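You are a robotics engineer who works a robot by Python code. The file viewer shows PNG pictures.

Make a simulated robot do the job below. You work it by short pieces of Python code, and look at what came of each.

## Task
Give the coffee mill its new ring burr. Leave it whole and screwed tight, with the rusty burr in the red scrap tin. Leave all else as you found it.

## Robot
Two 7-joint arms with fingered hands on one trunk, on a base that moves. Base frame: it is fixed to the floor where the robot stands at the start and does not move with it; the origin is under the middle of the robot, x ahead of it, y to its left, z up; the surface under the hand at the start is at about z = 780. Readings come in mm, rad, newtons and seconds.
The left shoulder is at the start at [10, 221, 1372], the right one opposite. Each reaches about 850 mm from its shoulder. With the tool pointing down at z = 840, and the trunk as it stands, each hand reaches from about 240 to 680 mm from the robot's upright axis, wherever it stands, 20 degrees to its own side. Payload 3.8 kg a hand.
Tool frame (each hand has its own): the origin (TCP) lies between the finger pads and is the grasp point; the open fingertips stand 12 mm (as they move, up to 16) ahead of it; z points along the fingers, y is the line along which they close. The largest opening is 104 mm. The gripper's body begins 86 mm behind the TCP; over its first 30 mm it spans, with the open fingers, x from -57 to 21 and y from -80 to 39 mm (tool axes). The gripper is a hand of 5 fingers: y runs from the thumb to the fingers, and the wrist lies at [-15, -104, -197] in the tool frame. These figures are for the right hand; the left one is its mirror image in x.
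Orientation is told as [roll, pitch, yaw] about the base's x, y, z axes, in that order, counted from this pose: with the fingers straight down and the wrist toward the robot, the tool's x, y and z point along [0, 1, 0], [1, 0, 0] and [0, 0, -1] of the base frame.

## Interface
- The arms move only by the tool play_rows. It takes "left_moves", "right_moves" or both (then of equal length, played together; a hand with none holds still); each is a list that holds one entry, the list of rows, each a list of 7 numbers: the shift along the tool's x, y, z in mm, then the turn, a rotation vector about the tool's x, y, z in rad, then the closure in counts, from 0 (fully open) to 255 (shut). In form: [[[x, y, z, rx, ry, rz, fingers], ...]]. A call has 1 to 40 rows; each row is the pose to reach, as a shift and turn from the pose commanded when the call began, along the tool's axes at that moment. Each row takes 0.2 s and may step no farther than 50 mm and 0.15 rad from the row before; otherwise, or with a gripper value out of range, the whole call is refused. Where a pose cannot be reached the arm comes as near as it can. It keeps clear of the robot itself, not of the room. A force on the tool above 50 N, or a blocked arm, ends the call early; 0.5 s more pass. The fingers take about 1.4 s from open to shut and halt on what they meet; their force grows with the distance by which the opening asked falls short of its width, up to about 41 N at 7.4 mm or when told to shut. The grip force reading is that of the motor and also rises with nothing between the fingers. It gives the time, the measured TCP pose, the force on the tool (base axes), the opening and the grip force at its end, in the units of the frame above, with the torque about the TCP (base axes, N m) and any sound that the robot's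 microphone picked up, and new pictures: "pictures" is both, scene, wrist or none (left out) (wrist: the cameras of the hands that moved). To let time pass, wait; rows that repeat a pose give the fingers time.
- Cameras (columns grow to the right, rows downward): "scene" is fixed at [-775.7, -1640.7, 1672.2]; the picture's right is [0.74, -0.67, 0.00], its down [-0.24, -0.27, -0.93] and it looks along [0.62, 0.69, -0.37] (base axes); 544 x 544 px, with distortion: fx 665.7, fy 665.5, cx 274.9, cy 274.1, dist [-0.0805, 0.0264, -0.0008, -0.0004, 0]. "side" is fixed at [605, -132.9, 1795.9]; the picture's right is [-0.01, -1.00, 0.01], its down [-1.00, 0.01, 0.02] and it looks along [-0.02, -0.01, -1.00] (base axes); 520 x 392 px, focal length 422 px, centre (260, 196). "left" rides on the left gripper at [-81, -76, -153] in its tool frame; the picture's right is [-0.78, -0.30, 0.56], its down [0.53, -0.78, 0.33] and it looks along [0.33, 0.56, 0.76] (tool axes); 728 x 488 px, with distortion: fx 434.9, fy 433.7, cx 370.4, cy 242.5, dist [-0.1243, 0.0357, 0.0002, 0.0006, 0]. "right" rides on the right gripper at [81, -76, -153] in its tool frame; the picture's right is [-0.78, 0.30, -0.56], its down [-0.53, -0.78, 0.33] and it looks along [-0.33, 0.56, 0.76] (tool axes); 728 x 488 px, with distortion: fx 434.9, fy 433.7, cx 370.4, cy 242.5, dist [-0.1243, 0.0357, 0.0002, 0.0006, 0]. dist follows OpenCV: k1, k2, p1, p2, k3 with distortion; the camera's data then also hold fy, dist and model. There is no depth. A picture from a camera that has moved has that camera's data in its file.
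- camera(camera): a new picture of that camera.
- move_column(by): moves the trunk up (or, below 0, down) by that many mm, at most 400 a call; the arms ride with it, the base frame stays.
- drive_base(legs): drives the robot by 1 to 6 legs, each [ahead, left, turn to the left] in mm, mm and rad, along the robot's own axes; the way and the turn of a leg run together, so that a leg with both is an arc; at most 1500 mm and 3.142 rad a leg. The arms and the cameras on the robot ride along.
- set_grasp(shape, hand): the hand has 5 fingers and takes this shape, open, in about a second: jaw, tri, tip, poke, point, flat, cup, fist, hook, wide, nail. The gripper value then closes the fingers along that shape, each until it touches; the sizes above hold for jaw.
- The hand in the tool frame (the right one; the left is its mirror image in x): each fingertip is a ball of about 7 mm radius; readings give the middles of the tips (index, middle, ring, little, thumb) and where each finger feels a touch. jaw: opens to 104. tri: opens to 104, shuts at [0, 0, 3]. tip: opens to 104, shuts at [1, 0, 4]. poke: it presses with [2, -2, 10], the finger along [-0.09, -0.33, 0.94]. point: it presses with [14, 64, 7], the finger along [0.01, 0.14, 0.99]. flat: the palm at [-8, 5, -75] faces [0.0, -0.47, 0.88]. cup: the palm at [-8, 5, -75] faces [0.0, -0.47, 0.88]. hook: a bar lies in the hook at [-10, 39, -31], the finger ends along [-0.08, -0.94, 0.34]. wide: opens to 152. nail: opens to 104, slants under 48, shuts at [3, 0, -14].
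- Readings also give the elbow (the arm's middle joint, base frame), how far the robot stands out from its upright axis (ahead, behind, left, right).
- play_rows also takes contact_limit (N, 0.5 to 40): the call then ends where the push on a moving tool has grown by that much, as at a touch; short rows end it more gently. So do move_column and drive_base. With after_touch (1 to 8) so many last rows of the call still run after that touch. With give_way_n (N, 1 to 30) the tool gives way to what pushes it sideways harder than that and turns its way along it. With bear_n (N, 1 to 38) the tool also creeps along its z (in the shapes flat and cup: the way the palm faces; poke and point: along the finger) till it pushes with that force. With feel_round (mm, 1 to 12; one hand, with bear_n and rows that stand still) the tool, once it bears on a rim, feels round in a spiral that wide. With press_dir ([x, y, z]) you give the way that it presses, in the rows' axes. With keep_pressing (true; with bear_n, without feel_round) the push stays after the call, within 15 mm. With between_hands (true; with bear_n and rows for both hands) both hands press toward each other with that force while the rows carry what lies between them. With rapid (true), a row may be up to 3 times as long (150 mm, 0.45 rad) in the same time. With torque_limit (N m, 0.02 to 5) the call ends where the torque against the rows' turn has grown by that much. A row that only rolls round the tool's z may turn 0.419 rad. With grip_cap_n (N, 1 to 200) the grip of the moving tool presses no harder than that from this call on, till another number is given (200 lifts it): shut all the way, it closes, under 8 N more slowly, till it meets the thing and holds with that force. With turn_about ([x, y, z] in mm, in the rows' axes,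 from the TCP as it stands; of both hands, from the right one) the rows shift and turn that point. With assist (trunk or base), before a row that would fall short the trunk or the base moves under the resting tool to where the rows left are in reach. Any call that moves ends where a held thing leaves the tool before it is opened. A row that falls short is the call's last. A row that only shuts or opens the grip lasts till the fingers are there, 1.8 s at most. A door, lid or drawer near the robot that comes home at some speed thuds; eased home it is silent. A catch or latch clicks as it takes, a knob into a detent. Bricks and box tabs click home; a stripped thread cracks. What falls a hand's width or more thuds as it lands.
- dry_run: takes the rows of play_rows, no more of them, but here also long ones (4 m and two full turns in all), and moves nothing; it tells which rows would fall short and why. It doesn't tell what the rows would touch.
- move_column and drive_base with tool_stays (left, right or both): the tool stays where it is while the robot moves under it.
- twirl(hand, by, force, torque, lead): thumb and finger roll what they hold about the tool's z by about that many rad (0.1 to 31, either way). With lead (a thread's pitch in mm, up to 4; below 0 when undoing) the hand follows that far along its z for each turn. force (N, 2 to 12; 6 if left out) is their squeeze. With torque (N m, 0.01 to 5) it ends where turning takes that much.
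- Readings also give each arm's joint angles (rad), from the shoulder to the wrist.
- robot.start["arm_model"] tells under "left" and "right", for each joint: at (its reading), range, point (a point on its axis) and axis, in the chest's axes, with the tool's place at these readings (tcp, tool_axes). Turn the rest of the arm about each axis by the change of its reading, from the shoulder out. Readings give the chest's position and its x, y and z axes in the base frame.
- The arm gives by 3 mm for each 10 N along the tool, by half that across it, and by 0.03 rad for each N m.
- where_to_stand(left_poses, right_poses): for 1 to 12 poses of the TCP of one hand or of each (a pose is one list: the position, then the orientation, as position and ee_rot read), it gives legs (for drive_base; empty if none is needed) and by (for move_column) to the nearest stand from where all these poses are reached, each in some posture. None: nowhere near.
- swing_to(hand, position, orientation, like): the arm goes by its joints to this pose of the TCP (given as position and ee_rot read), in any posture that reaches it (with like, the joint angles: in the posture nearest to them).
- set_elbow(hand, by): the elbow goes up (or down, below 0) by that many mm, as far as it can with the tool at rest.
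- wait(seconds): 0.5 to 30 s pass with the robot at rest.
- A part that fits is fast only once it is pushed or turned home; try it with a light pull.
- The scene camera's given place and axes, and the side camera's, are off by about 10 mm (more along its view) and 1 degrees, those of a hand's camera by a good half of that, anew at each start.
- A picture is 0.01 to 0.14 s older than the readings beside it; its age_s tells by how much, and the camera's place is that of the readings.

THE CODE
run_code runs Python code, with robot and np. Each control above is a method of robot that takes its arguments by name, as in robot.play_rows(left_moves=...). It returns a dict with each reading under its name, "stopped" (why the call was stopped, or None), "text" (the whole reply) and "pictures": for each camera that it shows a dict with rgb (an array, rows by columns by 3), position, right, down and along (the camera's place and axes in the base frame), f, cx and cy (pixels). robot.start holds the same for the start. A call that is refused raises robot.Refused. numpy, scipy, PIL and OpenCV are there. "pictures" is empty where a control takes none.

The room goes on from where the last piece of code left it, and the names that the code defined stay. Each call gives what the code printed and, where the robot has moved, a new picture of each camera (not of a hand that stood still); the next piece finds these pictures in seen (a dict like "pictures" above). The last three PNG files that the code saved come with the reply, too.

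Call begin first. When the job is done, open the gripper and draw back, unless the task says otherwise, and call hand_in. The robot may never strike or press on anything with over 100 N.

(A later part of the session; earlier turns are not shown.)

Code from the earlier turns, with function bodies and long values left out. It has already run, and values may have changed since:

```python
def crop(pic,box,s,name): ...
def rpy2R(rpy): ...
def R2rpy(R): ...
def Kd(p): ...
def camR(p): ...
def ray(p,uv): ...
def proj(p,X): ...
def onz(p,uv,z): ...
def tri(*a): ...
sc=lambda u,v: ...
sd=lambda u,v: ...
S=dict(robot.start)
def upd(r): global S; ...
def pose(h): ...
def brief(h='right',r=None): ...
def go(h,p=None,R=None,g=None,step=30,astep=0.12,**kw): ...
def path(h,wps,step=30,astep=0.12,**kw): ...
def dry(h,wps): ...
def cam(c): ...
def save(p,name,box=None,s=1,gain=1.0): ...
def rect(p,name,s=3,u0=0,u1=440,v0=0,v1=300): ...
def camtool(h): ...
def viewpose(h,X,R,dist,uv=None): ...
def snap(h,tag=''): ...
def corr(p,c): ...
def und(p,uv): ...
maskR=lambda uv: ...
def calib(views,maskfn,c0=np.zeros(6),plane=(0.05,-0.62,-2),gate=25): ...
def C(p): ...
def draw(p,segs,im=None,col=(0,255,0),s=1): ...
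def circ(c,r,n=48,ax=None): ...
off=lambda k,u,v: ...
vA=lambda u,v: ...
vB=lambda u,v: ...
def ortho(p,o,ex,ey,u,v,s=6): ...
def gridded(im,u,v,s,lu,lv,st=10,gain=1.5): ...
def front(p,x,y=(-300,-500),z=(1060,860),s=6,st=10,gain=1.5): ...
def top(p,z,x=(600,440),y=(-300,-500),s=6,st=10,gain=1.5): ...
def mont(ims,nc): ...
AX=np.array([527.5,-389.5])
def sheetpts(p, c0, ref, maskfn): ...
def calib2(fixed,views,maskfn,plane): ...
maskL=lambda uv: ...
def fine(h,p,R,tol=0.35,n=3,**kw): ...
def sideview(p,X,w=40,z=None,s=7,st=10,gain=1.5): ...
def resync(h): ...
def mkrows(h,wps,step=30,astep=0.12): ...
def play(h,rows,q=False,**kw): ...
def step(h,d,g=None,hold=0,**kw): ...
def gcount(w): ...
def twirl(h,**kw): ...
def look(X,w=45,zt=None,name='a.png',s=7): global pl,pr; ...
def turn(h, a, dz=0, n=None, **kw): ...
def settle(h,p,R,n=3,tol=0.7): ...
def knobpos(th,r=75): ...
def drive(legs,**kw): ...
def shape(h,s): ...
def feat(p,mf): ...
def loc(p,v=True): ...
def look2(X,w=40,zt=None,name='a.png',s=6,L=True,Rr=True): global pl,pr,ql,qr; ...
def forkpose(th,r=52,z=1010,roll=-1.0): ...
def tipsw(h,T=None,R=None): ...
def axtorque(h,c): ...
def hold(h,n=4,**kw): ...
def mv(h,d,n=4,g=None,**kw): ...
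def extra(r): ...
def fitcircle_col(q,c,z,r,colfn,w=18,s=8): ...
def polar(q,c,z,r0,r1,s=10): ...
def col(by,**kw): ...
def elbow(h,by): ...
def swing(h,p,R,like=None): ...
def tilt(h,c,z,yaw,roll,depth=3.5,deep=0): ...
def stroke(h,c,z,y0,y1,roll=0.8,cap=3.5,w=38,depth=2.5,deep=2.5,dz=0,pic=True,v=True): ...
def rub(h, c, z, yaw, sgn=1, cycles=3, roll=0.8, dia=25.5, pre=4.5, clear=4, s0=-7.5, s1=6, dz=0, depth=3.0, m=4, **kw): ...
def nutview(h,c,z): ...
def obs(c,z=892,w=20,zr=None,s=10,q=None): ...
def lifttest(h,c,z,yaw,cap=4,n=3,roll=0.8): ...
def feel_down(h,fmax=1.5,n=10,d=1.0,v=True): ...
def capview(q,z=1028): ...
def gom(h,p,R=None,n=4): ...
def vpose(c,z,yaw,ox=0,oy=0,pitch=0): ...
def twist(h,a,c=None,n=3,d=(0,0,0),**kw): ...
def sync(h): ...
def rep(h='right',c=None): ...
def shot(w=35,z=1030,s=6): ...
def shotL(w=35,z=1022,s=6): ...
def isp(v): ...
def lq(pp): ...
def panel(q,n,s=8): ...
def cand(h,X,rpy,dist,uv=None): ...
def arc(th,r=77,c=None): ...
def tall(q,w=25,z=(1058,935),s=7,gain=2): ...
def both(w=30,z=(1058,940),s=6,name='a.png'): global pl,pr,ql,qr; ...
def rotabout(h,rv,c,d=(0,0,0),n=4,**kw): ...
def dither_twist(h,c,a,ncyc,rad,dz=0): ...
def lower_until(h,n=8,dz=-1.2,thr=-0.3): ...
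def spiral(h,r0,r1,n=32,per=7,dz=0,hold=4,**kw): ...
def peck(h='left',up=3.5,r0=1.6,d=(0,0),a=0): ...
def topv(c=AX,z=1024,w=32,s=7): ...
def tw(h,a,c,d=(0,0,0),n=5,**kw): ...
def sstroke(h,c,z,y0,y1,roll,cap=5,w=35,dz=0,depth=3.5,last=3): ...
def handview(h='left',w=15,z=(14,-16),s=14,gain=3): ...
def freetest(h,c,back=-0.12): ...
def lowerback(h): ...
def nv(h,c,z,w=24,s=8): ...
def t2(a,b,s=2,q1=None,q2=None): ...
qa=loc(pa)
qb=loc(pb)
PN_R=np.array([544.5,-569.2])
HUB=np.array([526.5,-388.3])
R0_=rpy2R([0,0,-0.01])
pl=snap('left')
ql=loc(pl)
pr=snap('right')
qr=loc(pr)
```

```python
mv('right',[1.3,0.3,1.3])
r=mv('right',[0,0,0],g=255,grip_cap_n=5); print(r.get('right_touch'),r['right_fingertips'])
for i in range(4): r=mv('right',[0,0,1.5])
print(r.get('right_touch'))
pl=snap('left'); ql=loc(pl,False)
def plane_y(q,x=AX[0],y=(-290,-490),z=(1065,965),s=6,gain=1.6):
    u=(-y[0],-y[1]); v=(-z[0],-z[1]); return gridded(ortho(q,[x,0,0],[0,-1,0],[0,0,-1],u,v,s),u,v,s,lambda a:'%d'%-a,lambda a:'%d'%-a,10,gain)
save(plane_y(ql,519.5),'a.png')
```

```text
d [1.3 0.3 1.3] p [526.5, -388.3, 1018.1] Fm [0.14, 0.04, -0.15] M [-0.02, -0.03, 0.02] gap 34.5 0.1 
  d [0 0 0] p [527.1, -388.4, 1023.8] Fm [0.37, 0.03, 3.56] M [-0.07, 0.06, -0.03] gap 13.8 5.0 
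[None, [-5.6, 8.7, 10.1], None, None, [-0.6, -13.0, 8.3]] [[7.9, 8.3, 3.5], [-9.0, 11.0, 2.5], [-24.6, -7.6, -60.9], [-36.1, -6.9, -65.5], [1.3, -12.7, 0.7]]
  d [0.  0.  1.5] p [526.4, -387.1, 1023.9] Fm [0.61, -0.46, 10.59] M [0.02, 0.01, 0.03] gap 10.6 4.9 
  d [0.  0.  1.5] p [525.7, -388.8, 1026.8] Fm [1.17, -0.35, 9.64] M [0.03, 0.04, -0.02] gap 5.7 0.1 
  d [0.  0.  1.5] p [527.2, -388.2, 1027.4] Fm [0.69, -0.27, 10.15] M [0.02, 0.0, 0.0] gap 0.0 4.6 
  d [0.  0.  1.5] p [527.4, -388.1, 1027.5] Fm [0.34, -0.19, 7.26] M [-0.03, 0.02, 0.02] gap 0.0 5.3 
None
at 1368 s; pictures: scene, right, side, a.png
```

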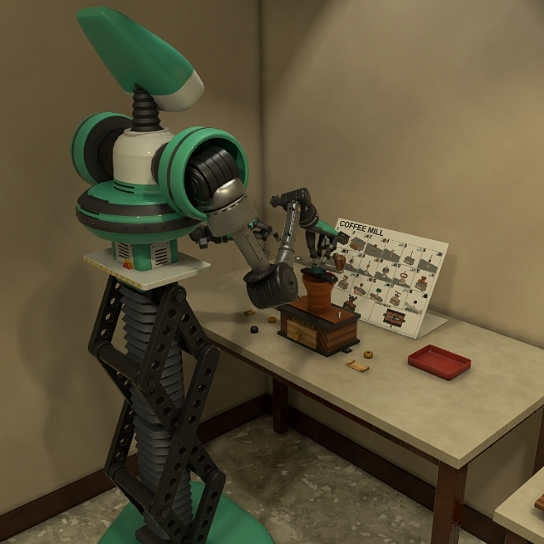

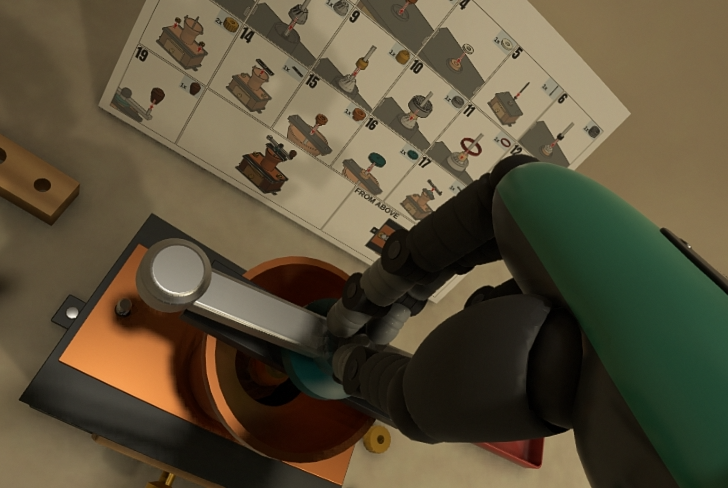

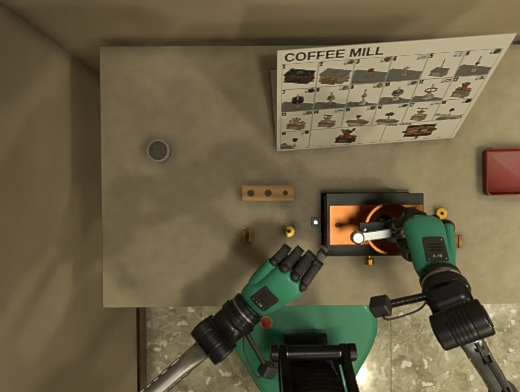

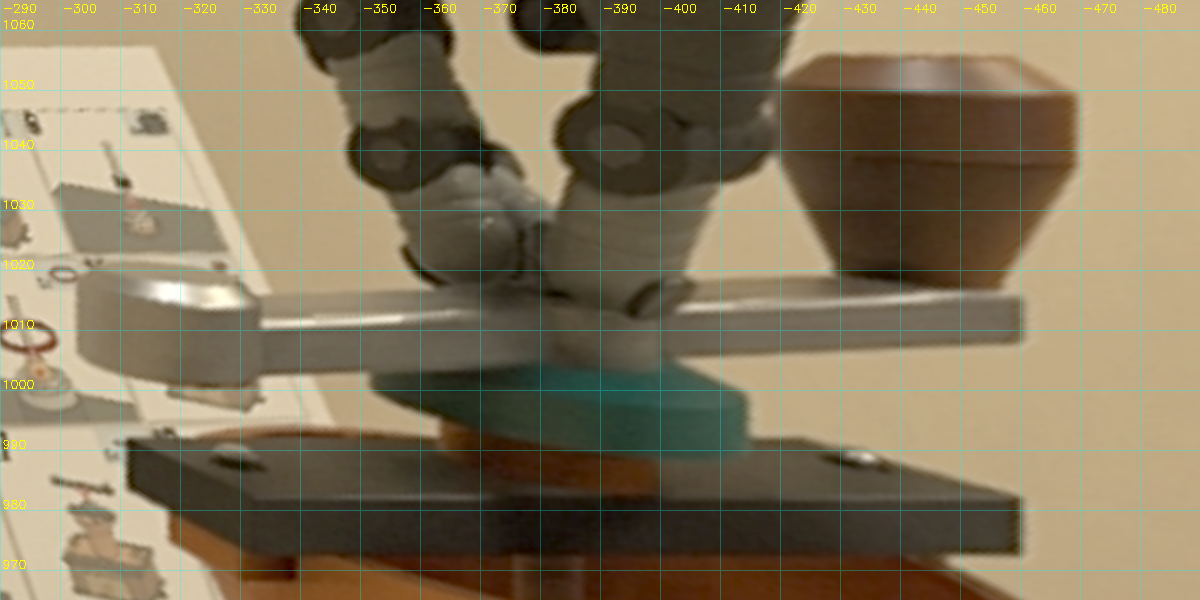

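```python
mv('right',[0,0,6],n=2); mv('right',[0,0,8],g=gcount(30),n=2); sync('right')
pr=snap('right'); qr=loc(pr); save(top(qr,1016,(570,485),(-295,-440),7),'a.png'); brief('right')
```

```text
d [0 0 6] p [527.3, -389.4, 1030.5] Fm None M [0.01, 0.02, 0.01] gap 0.0 3.9 
  d [0 0 8] p [527.7, -389.2, 1038.9] Fm None M [0.01, -0.02, -0.01] gap 30.2 0.0 
right n 2568 E [-0.33  1.01  0.47] rot [-0.54 -0.13 -1.67] tcp [ 526.53 -388.81 1036.43]
t=1372.6 right p=[526.2, -387.8, 1036.9] rot=[0.0, 0.003, -0.005] F=[0.4, 0.2, 0.3] M=[-0.06, 0.02, -0.02] gap=30.4 gf=0.0 stop=None
at 1373 s; pictures: scene, right, side, a.png
```

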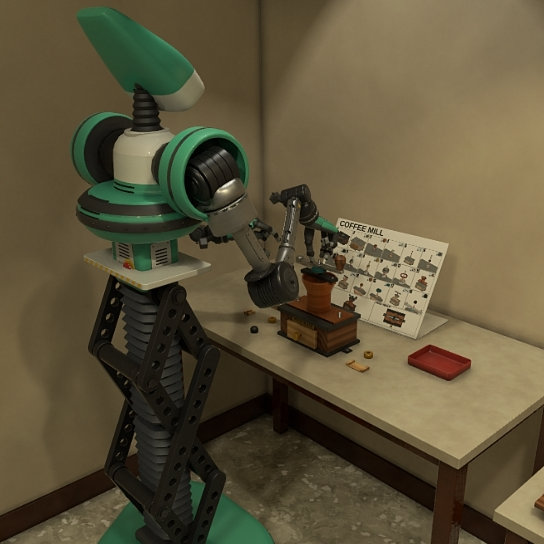

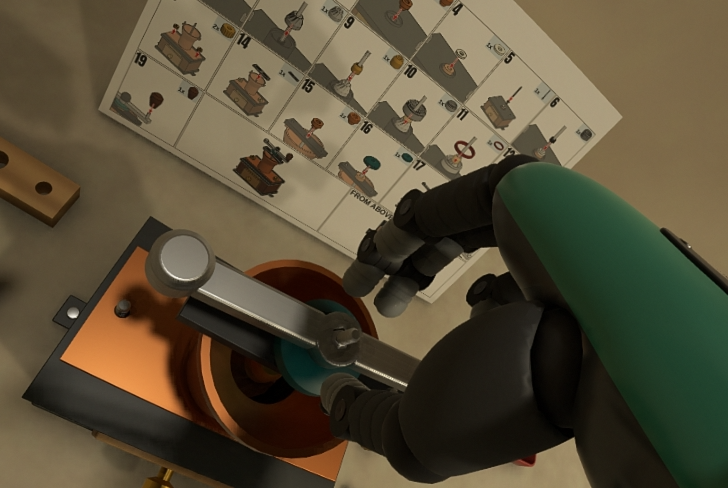

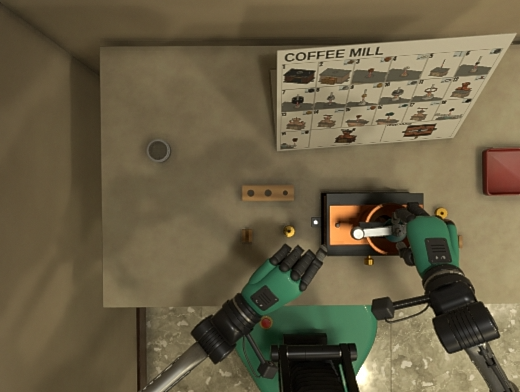

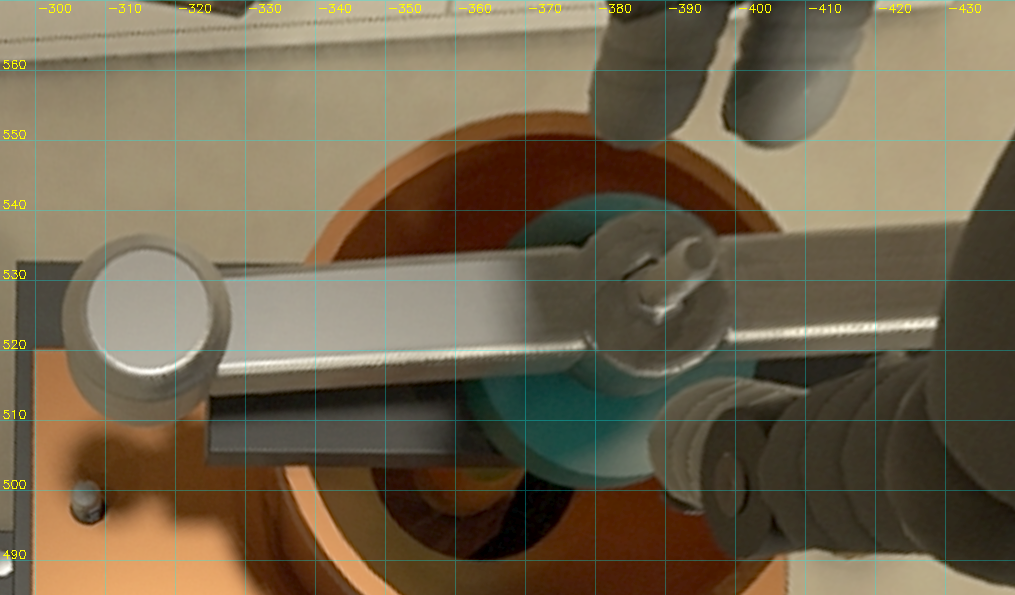

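```python
R0_=rpy2R([0,0,0.065])
go('right',[527.0,-388.2,1019],R0_,step=8,contact_limit=3); go('right',[527.0,-388.2,1018])
feel_down('right',0.8,8,0.9)
r=mv('right',[0,0,0.3],g=255,grip_cap_n=4); print(r.get('right_touch'),r['right_fingertips'])
pl=snap('left'); ql=loc(pl,False); save(sideview(ql,[*AX,1015],35,s=10),'a.png')
```

```text
t=1373.7 right p=[527.0, -389.2, 1020.3] rot=[-0.002, 0.003, 0.058] F=[-0.4, -0.3, -0.3] M=[-0.01, 0.0, 0.01] gap=30.4 gf=0.1 stop=None
t=1374.2 right p=[528.0, -387.3, 1019.1] rot=[-0.002, 0.003, 0.056] F=[1.0, -0.4, 0.5] M=[-0.01, 0.01, 0.03] gap=30.4 gf=0.1 stop=None
  z [526.5, -388.5, 1016.5] [-0.19, 0.18, 0.04] 30.4 
  z [526.5, -388.5, 1016.6] [-0.22, -0.32, -0.05] 30.4 
  z [526.5, -388.3, 1016.8] [0.03, 0.11, 0.54] 30.4 
  z [526.9, -388.5, 1016.4] [0.15, 0.17, 1.92] 30.7 
  d [0.  0.  0.3] p [529.6, -389.1, 1018.8] Fm [2.45, 0.37, 6.59] M [0.1, -0.35, -0.04] gap 7.7 3.1 
None [[9.1, 6.5, 4.7], [-9.9, 9.5, 4.8], [-24.7, -6.6, -55.3], [-36.7, -9.0, -61.7], [0.3, -21.2, 3.2]]
at 1379 s; pictures: scene, right, side, a.png
```

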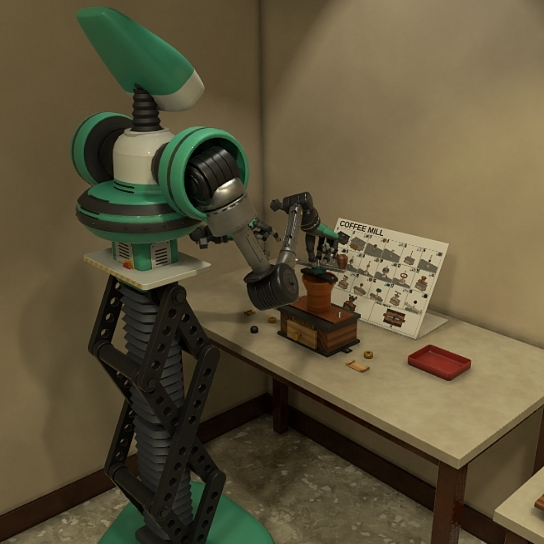

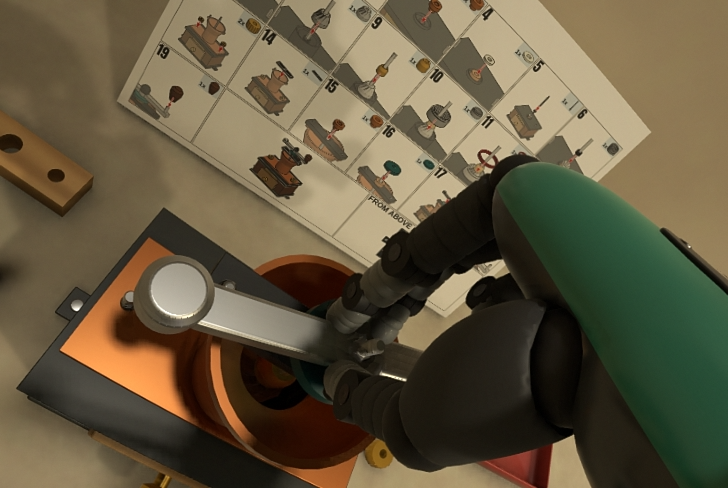

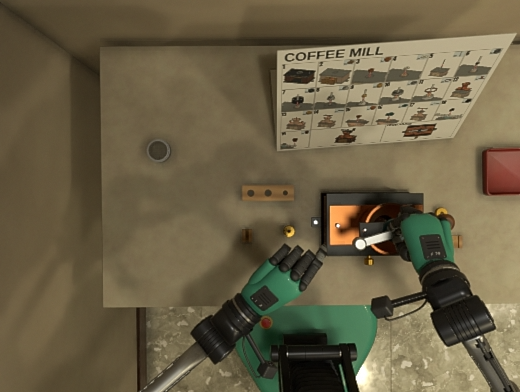

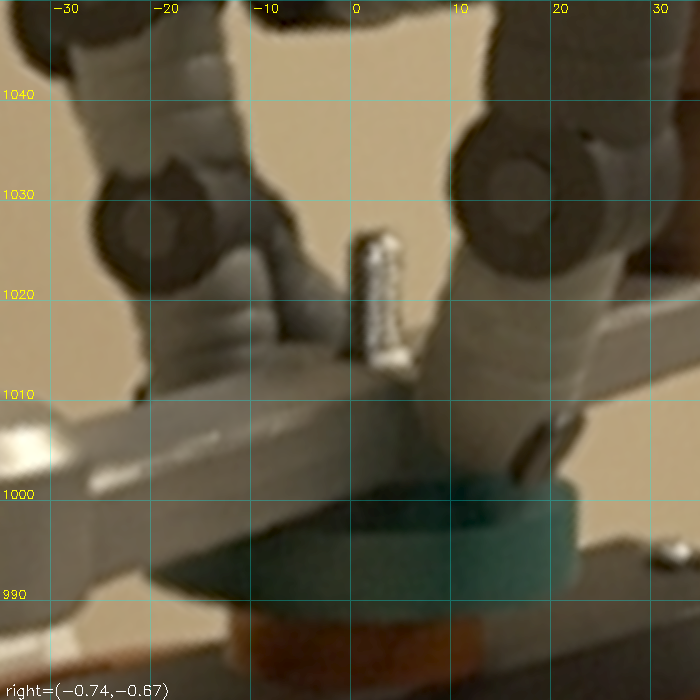

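```python
mv('right',[0,0,4],g=gcount(34),n=2); mv('right',[0,0,25],n=1); mv('right',[0,0,35],n=1); sync('right')
go('right',[500,-560,1100],rpy2R([0.3,0,-0.1]),q=True)
shape('right','tip')
T,R=tilt('left',(500,-200),1060,0,0.9); swing('left',T,R,like=[0.283,0.262,0.162,1.5,1.0,-1.056,0.3])
col(-100)
go('right',*tilt('right',PN_R+[0,-15],860,-0.1,0.5),g=gcount(38),q=True); print(S['right_joint angles'])
go('right',*tilt('right',PN_R,815,-0.1,0.5))
pr=snap('right'); qr=loc(pr); save(top(qr,792,(PN_R[0]+25,PN_R[0]-25),(PN_R[1]+25,PN_R[1]-25),8),'a.png')
```

```text
d [0 0 4] p [527.1, -389.0, 1017.3] Fm None M [0.02, 0.0, -0.01] gap 30.3 0.1 
  d [ 0  0 25] p [529.2, -390.8, 1044.1] Fm None M [-0.01, 0.02, 0.02] gap 31.5 0.0 
  d [ 0  0 35] p [526.8, -388.2, 1081.2] Fm None M [-0.01, 0.04, -0.02] gap 31.5 0.0 
t=1390.4 left p=[500.1, -197.4, 1062.4] rot=[-0.9, -0.001, 0.0] F=[0.8, -0.4, -0.3] M=[0.0, 0.01, 0.0] gap=39.1 gf=0.0 stop=None
[0.005, 0.531, -0.176, 1.986, 1.038, -0.899, 0.571]
[-333.0, 124.0] [31.9, -297.4, 1262.6] None
[0.054, 0.454, 0.122, 1.681, 0.883, -1.056, 0.124]
t=1394.6 right p=[544.7, -570.9, 816.7] rot=[0.498, 0.001, -0.103] F=[-0.3, 0.2, -0.7] M=[0.02, -0.01, 0.01] gap=38.4 gf=0.0 stop=None
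right n 99 E [-0.77 -0.53  0.62] rot [ 0.55  0.13 -0.22] tcp [ 545.47 -570.37  816.08]
at 1395 s; pictures: scene, right, left, side, a.png
```

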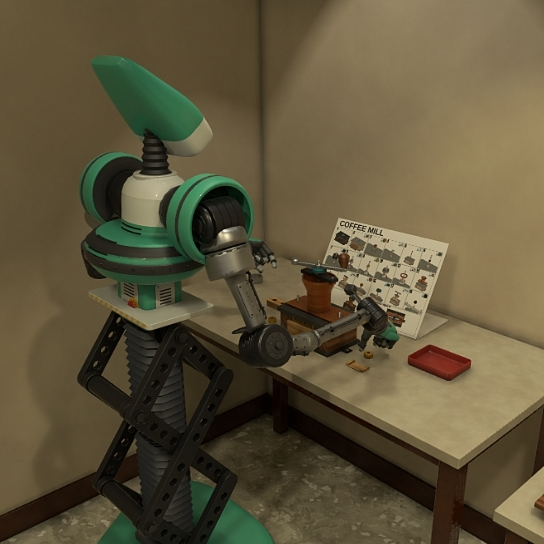

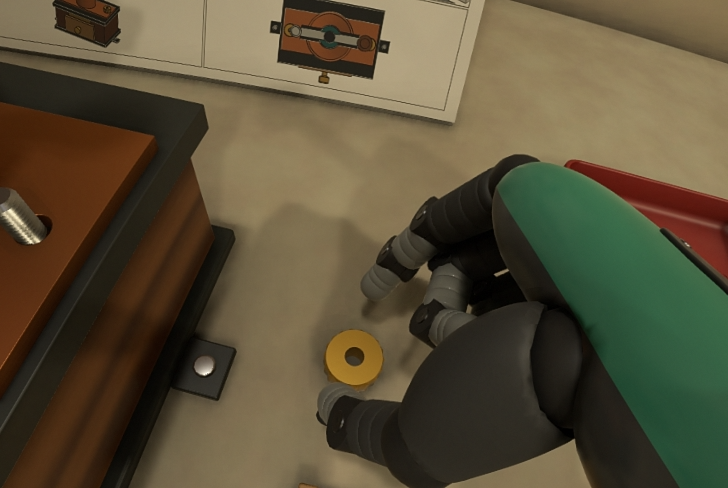

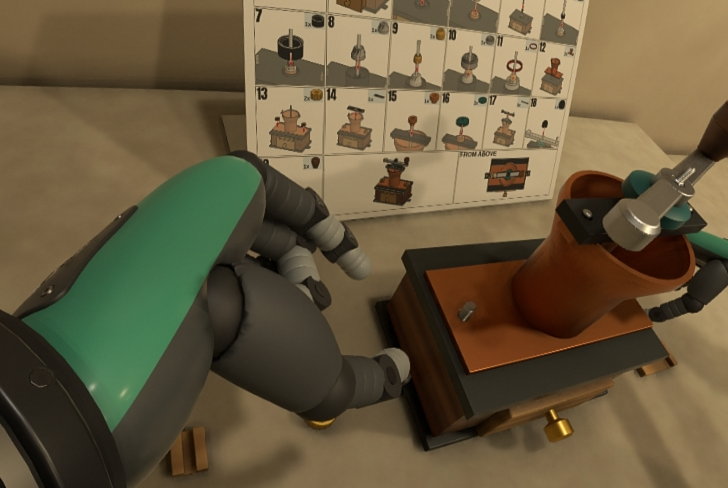

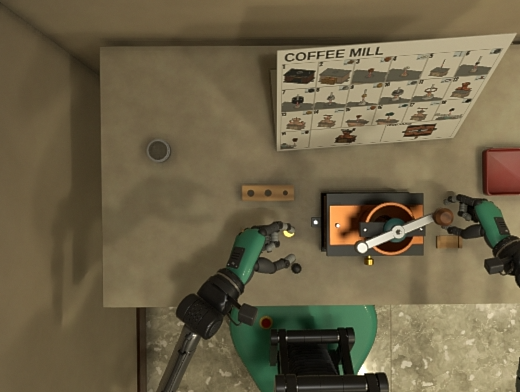

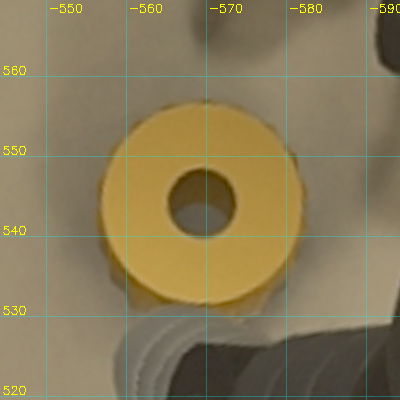

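```python
def touchgrip(h,c,z0,yaw,roll,cap=3.5,up=1.0,w=36,n=8):
    go(h,*tilt(h,c,z0+6,yaw,roll),g=gcount(w),step=8,q=True); go(h,*tilt(h,c,z0+2,yaw,roll),q=True)
    ok=feel_down(h,0.6,n,1.0)
    step(h,[0,0,up],q=True); r=mv(h,[0,0,0],g=255,grip_cap_n=cap); print('   touch',r.get(h+'_touch')); return r
touchgrip('right',(544.2,-569.4),789,-0.1,0.5,up=1.5)
mv('right',[0,0,5],n=3); r=mv('right',[0,0,10],n=3); print(r.get('right_touch'))
```

```text
z [545.3, -571.7, 792.8] [0.01, -0.13, -0.12] 37.2 
  z [544.8, -571.8, 792.2] [0.26, -0.37, 2.3] 36.9 
  d [0 0 0] p [544.8, -571.5, 793.3] Fm [0.1, -0.17, 0.52] M [0.04, 0.02, -0.03] gap 21.1 3.7 
   touch [[1.4, 13.6, 4.6], None, None, None, [-1.3, -14.3, 3.3]]
  d [0 0 5] p [543.5, -572.6, 797.4] Fm [-0.44, 0.14, -0.36] M [0.03, -0.02, 0.01] gap 20.7 3.3 
  d [ 0  0 10] p [543.6, -571.2, 808.8] Fm [0.22, 0.05, -0.57] M [0.0, -0.01, 0.01] gap 20.7 3.5 
[[0.7, 12.1, 5.0], None, None, None, [-1.2, -13.0, 2.9]]
at 1401 s; pictures: scene, right, side
```

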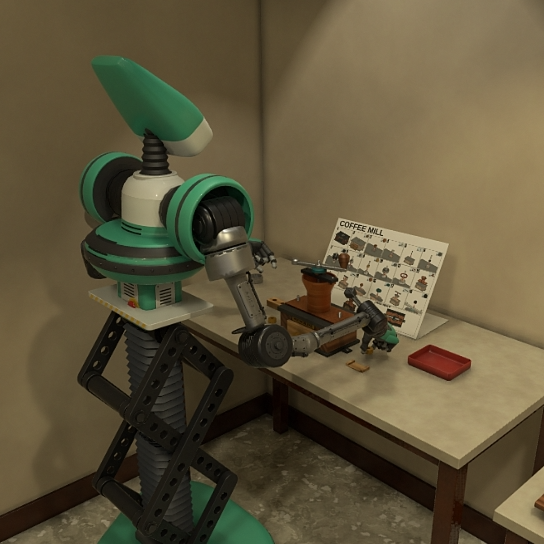

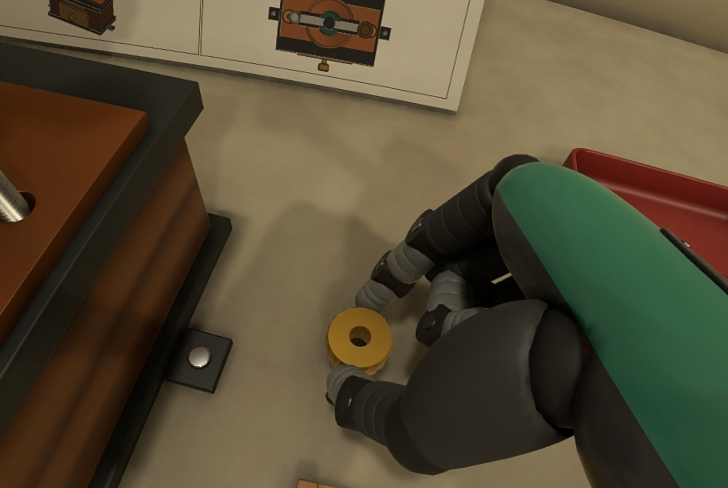

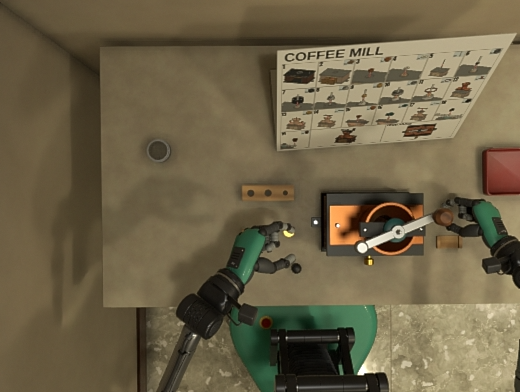

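```python
PED=np.array([388.,-590.])
P6=lambda T,R:[*map(float,T),*map(float,R2rpy(R))]
r=robot.where_to_stand(left_poses=[P6(*tilt('left',PED+[0,73],797,0,0.65))],right_poses=[P6(*tilt('right',PED+[0,-80],797,0,0.65))]); print(r['text'])
dry('left',[tilt('left',(400,-300),1000,0,0.65),tilt('left',PED+[0,73],950,0,0.65),tilt('left',PED+[0,73],797,0,0.65)])
go('right',*tilt('right',(520,-580),830,-0.1,0.5),step=15,q=True); go('right',*tilt('right',PED,830,0,0.5),step=20,q=True); go('right',*tilt('right',PED,793,0,0.5),step=8,q=True)
if feel_down('right',0.4,10,1.1):
    mv('right',[0,0,1],g=gcount(37)); mv('right',[0,0,25],n=1)
    pr=snap('right'); save(top(C(pr),792,(PED[0]+25,PED[0]-25),(PED[1]+25,PED[1]-25),8),'a.png')
```

```text
legs: []
by: -100.0
every row is in reach
left fingertips at the last pose, as now bent (base frame): [[414.0, -517.0, 795.0], [384.0, -479.0, 830.0], [380.0, -462.0, 827.0], [380.0, -449.0, 826.0], [361.0, -517.0, 796.0]]
  z [388.1, -591.9, 794.0] [-0.35, 0.18, -0.41] 21.3 
  z [388.4, -591.9, 792.8] [0.24, 0.08, 0.15] 21.3 
  z [388.5, -592.1, 792.5] [-0.32, -0.43, 2.16] 21.3 
  d [0 0 1] p [388.5, -592.1, 793.2] Fm [-0.04, 0.12, -0.05] M [-0.01, -0.01, 0.01] gap 35.5 0.1 
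  d [ 0  0 25] p [388.6, -592.9, 817.9] Fm None M [-0.01, 0.0, -0.01] gap 36.0 0.0
at 1410 s; pictures: scene, right, side, a.png
```

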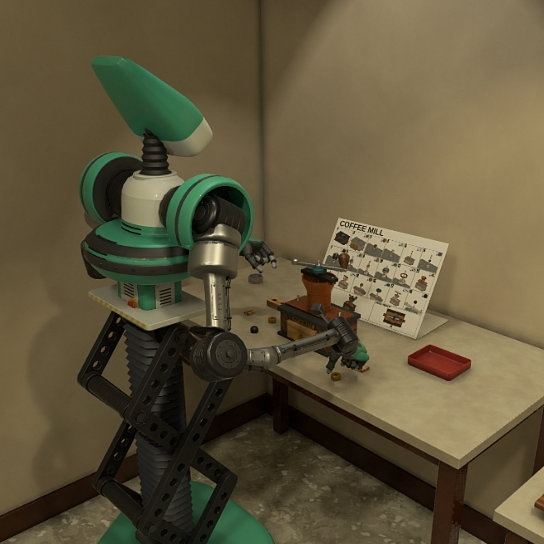

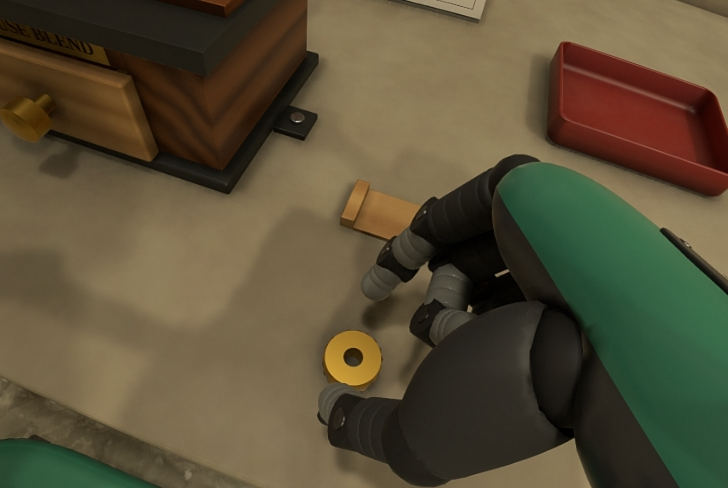

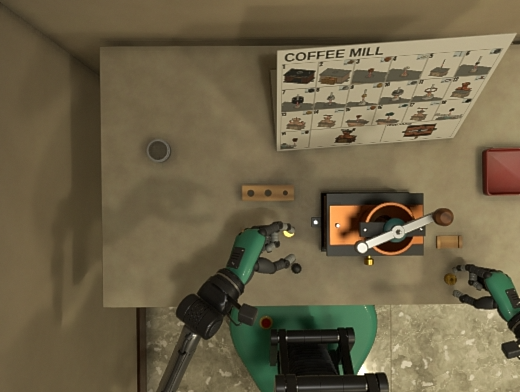

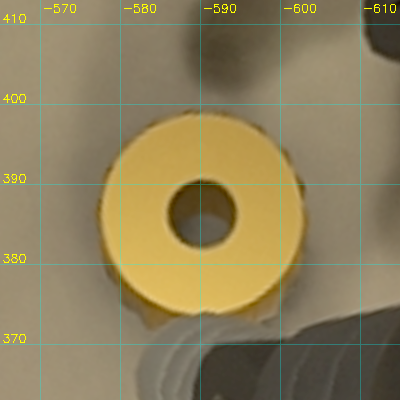

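```python
PED=np.array([386.5,-590.2])
go('right',*tilt('right',(420,-600),930,0,0.7),q=True); col(60)
go('right',*tilt('right',(535,-520),1040,0.0,0.8),q=True); print(S['right_joint angles'])
go('left',*tilt('left',(495,-280),1040,0.3,0.8),q=True); print(S['left_joint angles'])
pl=snap('left'); ql=loc(pl); pr=snap('right'); qr=loc(pr)
save(top(ql,1016,(580,470),(-295,-490),6),'a.png'); save(top(qr,1016,(580,470),(-295,-490),6),'b.png')
```

```text
[-393.0, 64.0] [21.7, -298.2, 1322.2] None
[0.106, 0.59, 0.075, 1.819, 1.232, -1.14, 0.326]
[0.045, 0.323, -0.447, 2.189, 0.194, -1.082, 1.203]
left n 4032 E [ 0.28 -0.69 -0.33] rot [-3.15  3.23 -2.48] tcp [ 494.92 -278.11 1042.33]
right n 2712 E [-0.64 -0.51  0.63] rot [ 0.23  0.25 -1.86] tcp [ 536.54 -520.89 1043.97]
at 1415 s; pictures: scene, right, left, side, a.png, b.png
```

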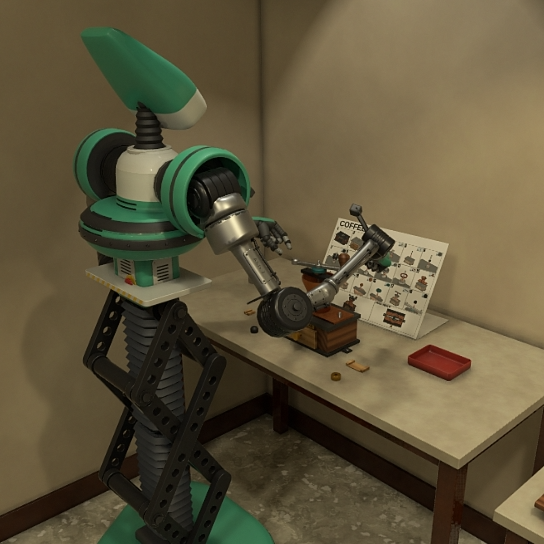

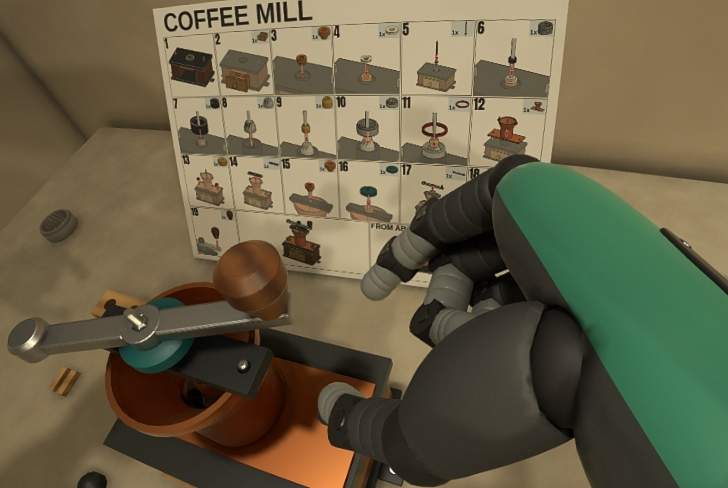

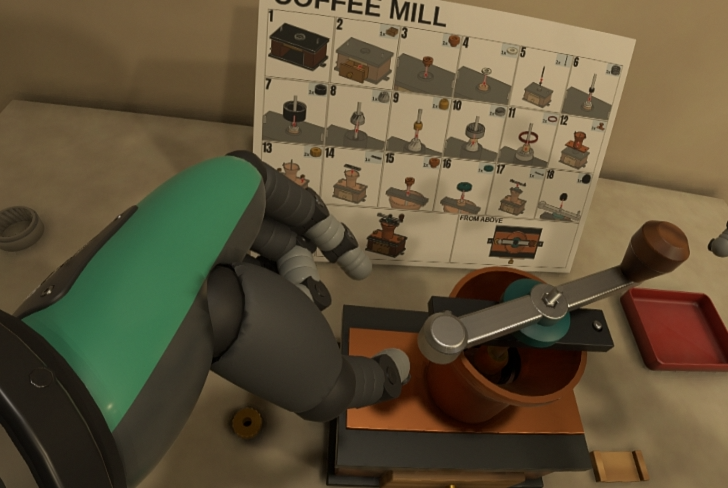

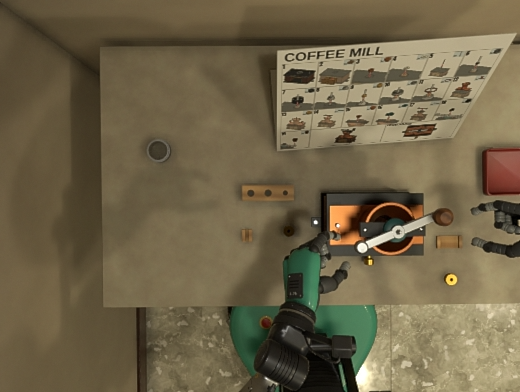

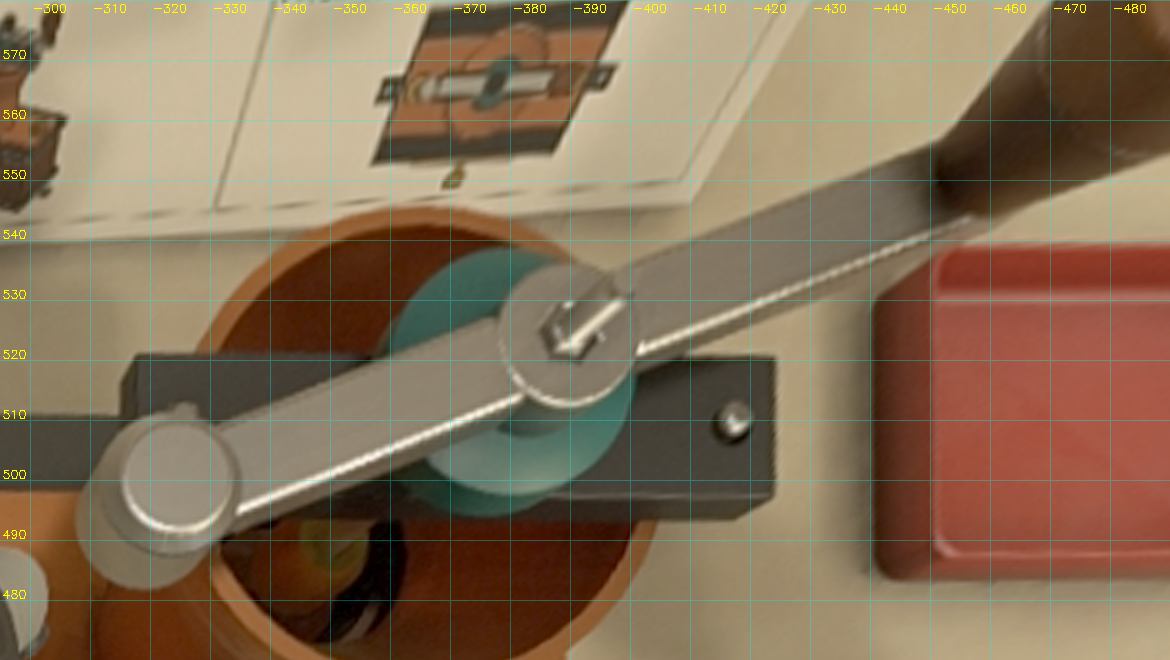

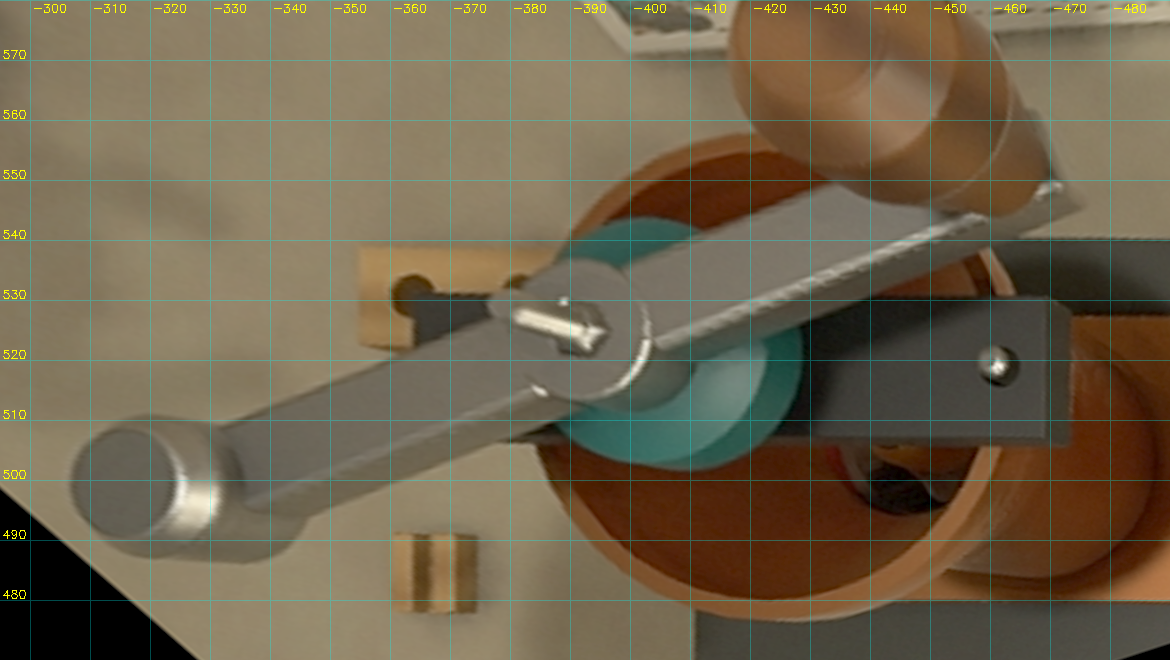

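```python
CW=np.array([498.6,-322.4])
go('left',*tilt('left',CW+[-5,13],1025,0.37,0.8),g=gcount(36),q=True); go('left',*tilt('left',CW,1011.3,0.37,0.8),step=8,q=True); go('left',*tilt('left',CW,1011.3,0.37,0.8))
r=mv('left',[0,0,0],g=255,grip_cap_n=4); print(r.get('left_touch'))
hubs=[np.array([525,-390.8])+np.array([2,1])*k/6 for k in range(1,7)]; ths=np.linspace(0.37,0,7)[1:]
r=path('left',[tilt('left',h_+73.3*np.array([-np.sin(t),np.cos(t)]),1011.3,t,0.8) for h_,t in zip(hubs,ths)]); r=mv('left',[0,0,0]); print(r.get('left_touch'))
go('right',*tilt('right',(527,-500),1025,0.0,0.8),g=gcount(30),q=True)
pl=snap('left'); ql=loc(pl); pr=snap('right'); qr=loc(pr)
save(mont([top(ql,1015.3,(560,495),(-295,-490),6),top(qr,1015.3,(560,495),(-295,-490),6)],1),'a.png')
```

```text
t=1417.8 left p=[498.5, -320.4, 1013.6] rot=[-0.799, 0.0, 0.369] F=[0.1, -0.4, 0.8] M=[0.0, 0.0, -0.02] gap=36.8 gf=0.1 stop=None
  d [0 0 0] p [498.7, -317.9, 1015.2] Fm [-0.93, 2.67, 0.59] M [0.04, 0.05, 0.02] gap 8.2 3.8 
[[-1.1, 9.8, 4.3], None, None, None, [-0.1, -10.5, 3.6]]
t=1421.4 left p=[528.0, -312.0, 1014.3] rot=[-0.796, 0.0, 0.0] F=[-0.9, 6.1, 1.2] M=[-0.01, -0.01, 0.02] gap=8.2 gf=3.9 stop=None
  d [0 0 0] p [528.1, -312.0, 1014.5] Fm [-0.41, 6.7, 0.87] M [-0.01, -0.03, 0.02] gap 8.3 3.9 
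[[-0.6, 10.3, 4.1], None, None, None, [0.7, -10.0, 3.8]]
left n 2833 E [-1.62 -0.82 -0.14] rot [-0.42  0.93 -0.56] tcp [ 529.82 -311.18 1014.64]
right n 2632 E [ 0.31  0.   -0.03] rot [-0.04  0.59 -1.02] tcp [ 527.09 -500.8  1028.53]
at 1424 s; pictures: scene, right, left, side, a.png
```

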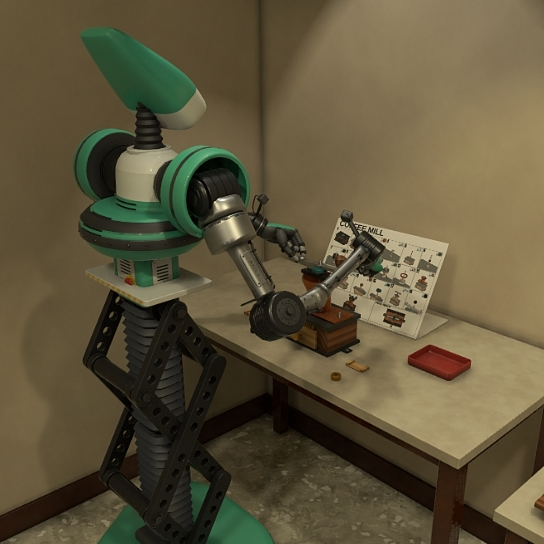

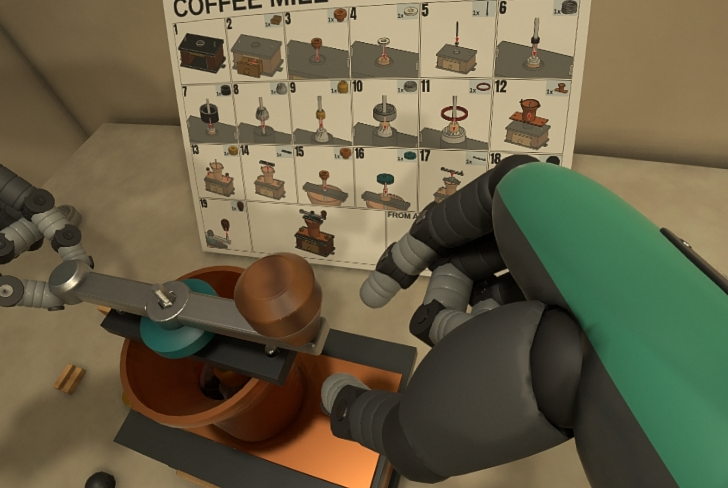

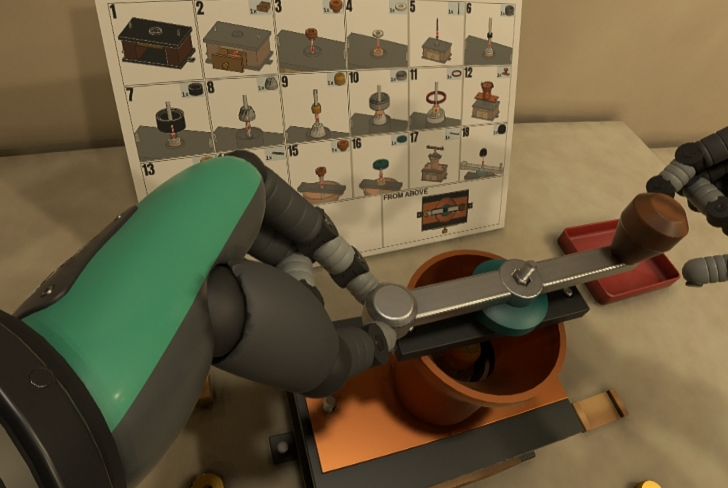

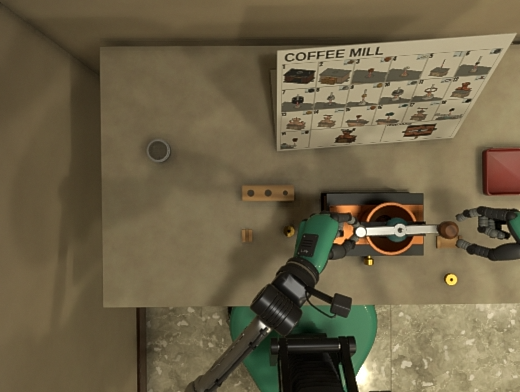

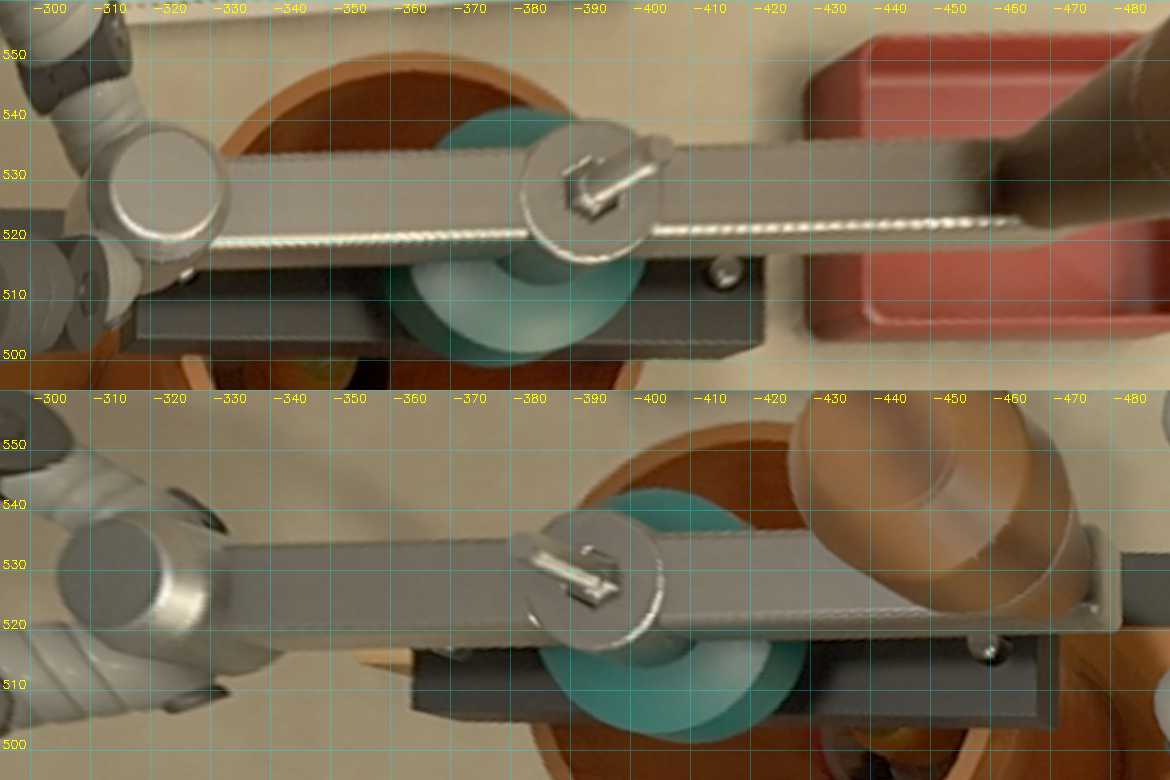

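```python
mv('left',[0,2,0],g=gcount(36)); sync('left')
pl=snap('left'); ql=loc(pl); pr=snap('right'); qr=loc(pr)
save(mont([top(ql,1019,(560,495),(-295,-490),6),top(qr,1019,(560,495),(-295,-490),6)],1),'a.png'); brief('left')
```

```text
d [0 2 0] p [528.4, -312.9, 1014.8] Fm [-0.27, 0.9, 0.32] M [-0.01, -0.02, -0.01] gap 35.1 0.0 
left n 2866 E [-1.13 -0.33  0.42] rot [-0.3   0.8  -0.91] tcp [ 528.63 -312.27 1014.08]
right n 2500 E [0.44 0.89 1.28] rot [-1.64  1.76 -0.4 ] tcp [ 527.86 -504.19 1026.82]
t=1426.2 left p=[527.5, -312.6, 1014.5] rot=[-0.799, 0.0, -0.002] F=[0.2, -0.2, -0.3] M=[-0.02, -0.01, 0.02] gap=36.6 gf=0.0 stop=None
at 1426 s; pictures: scene, left, side, a.png
```

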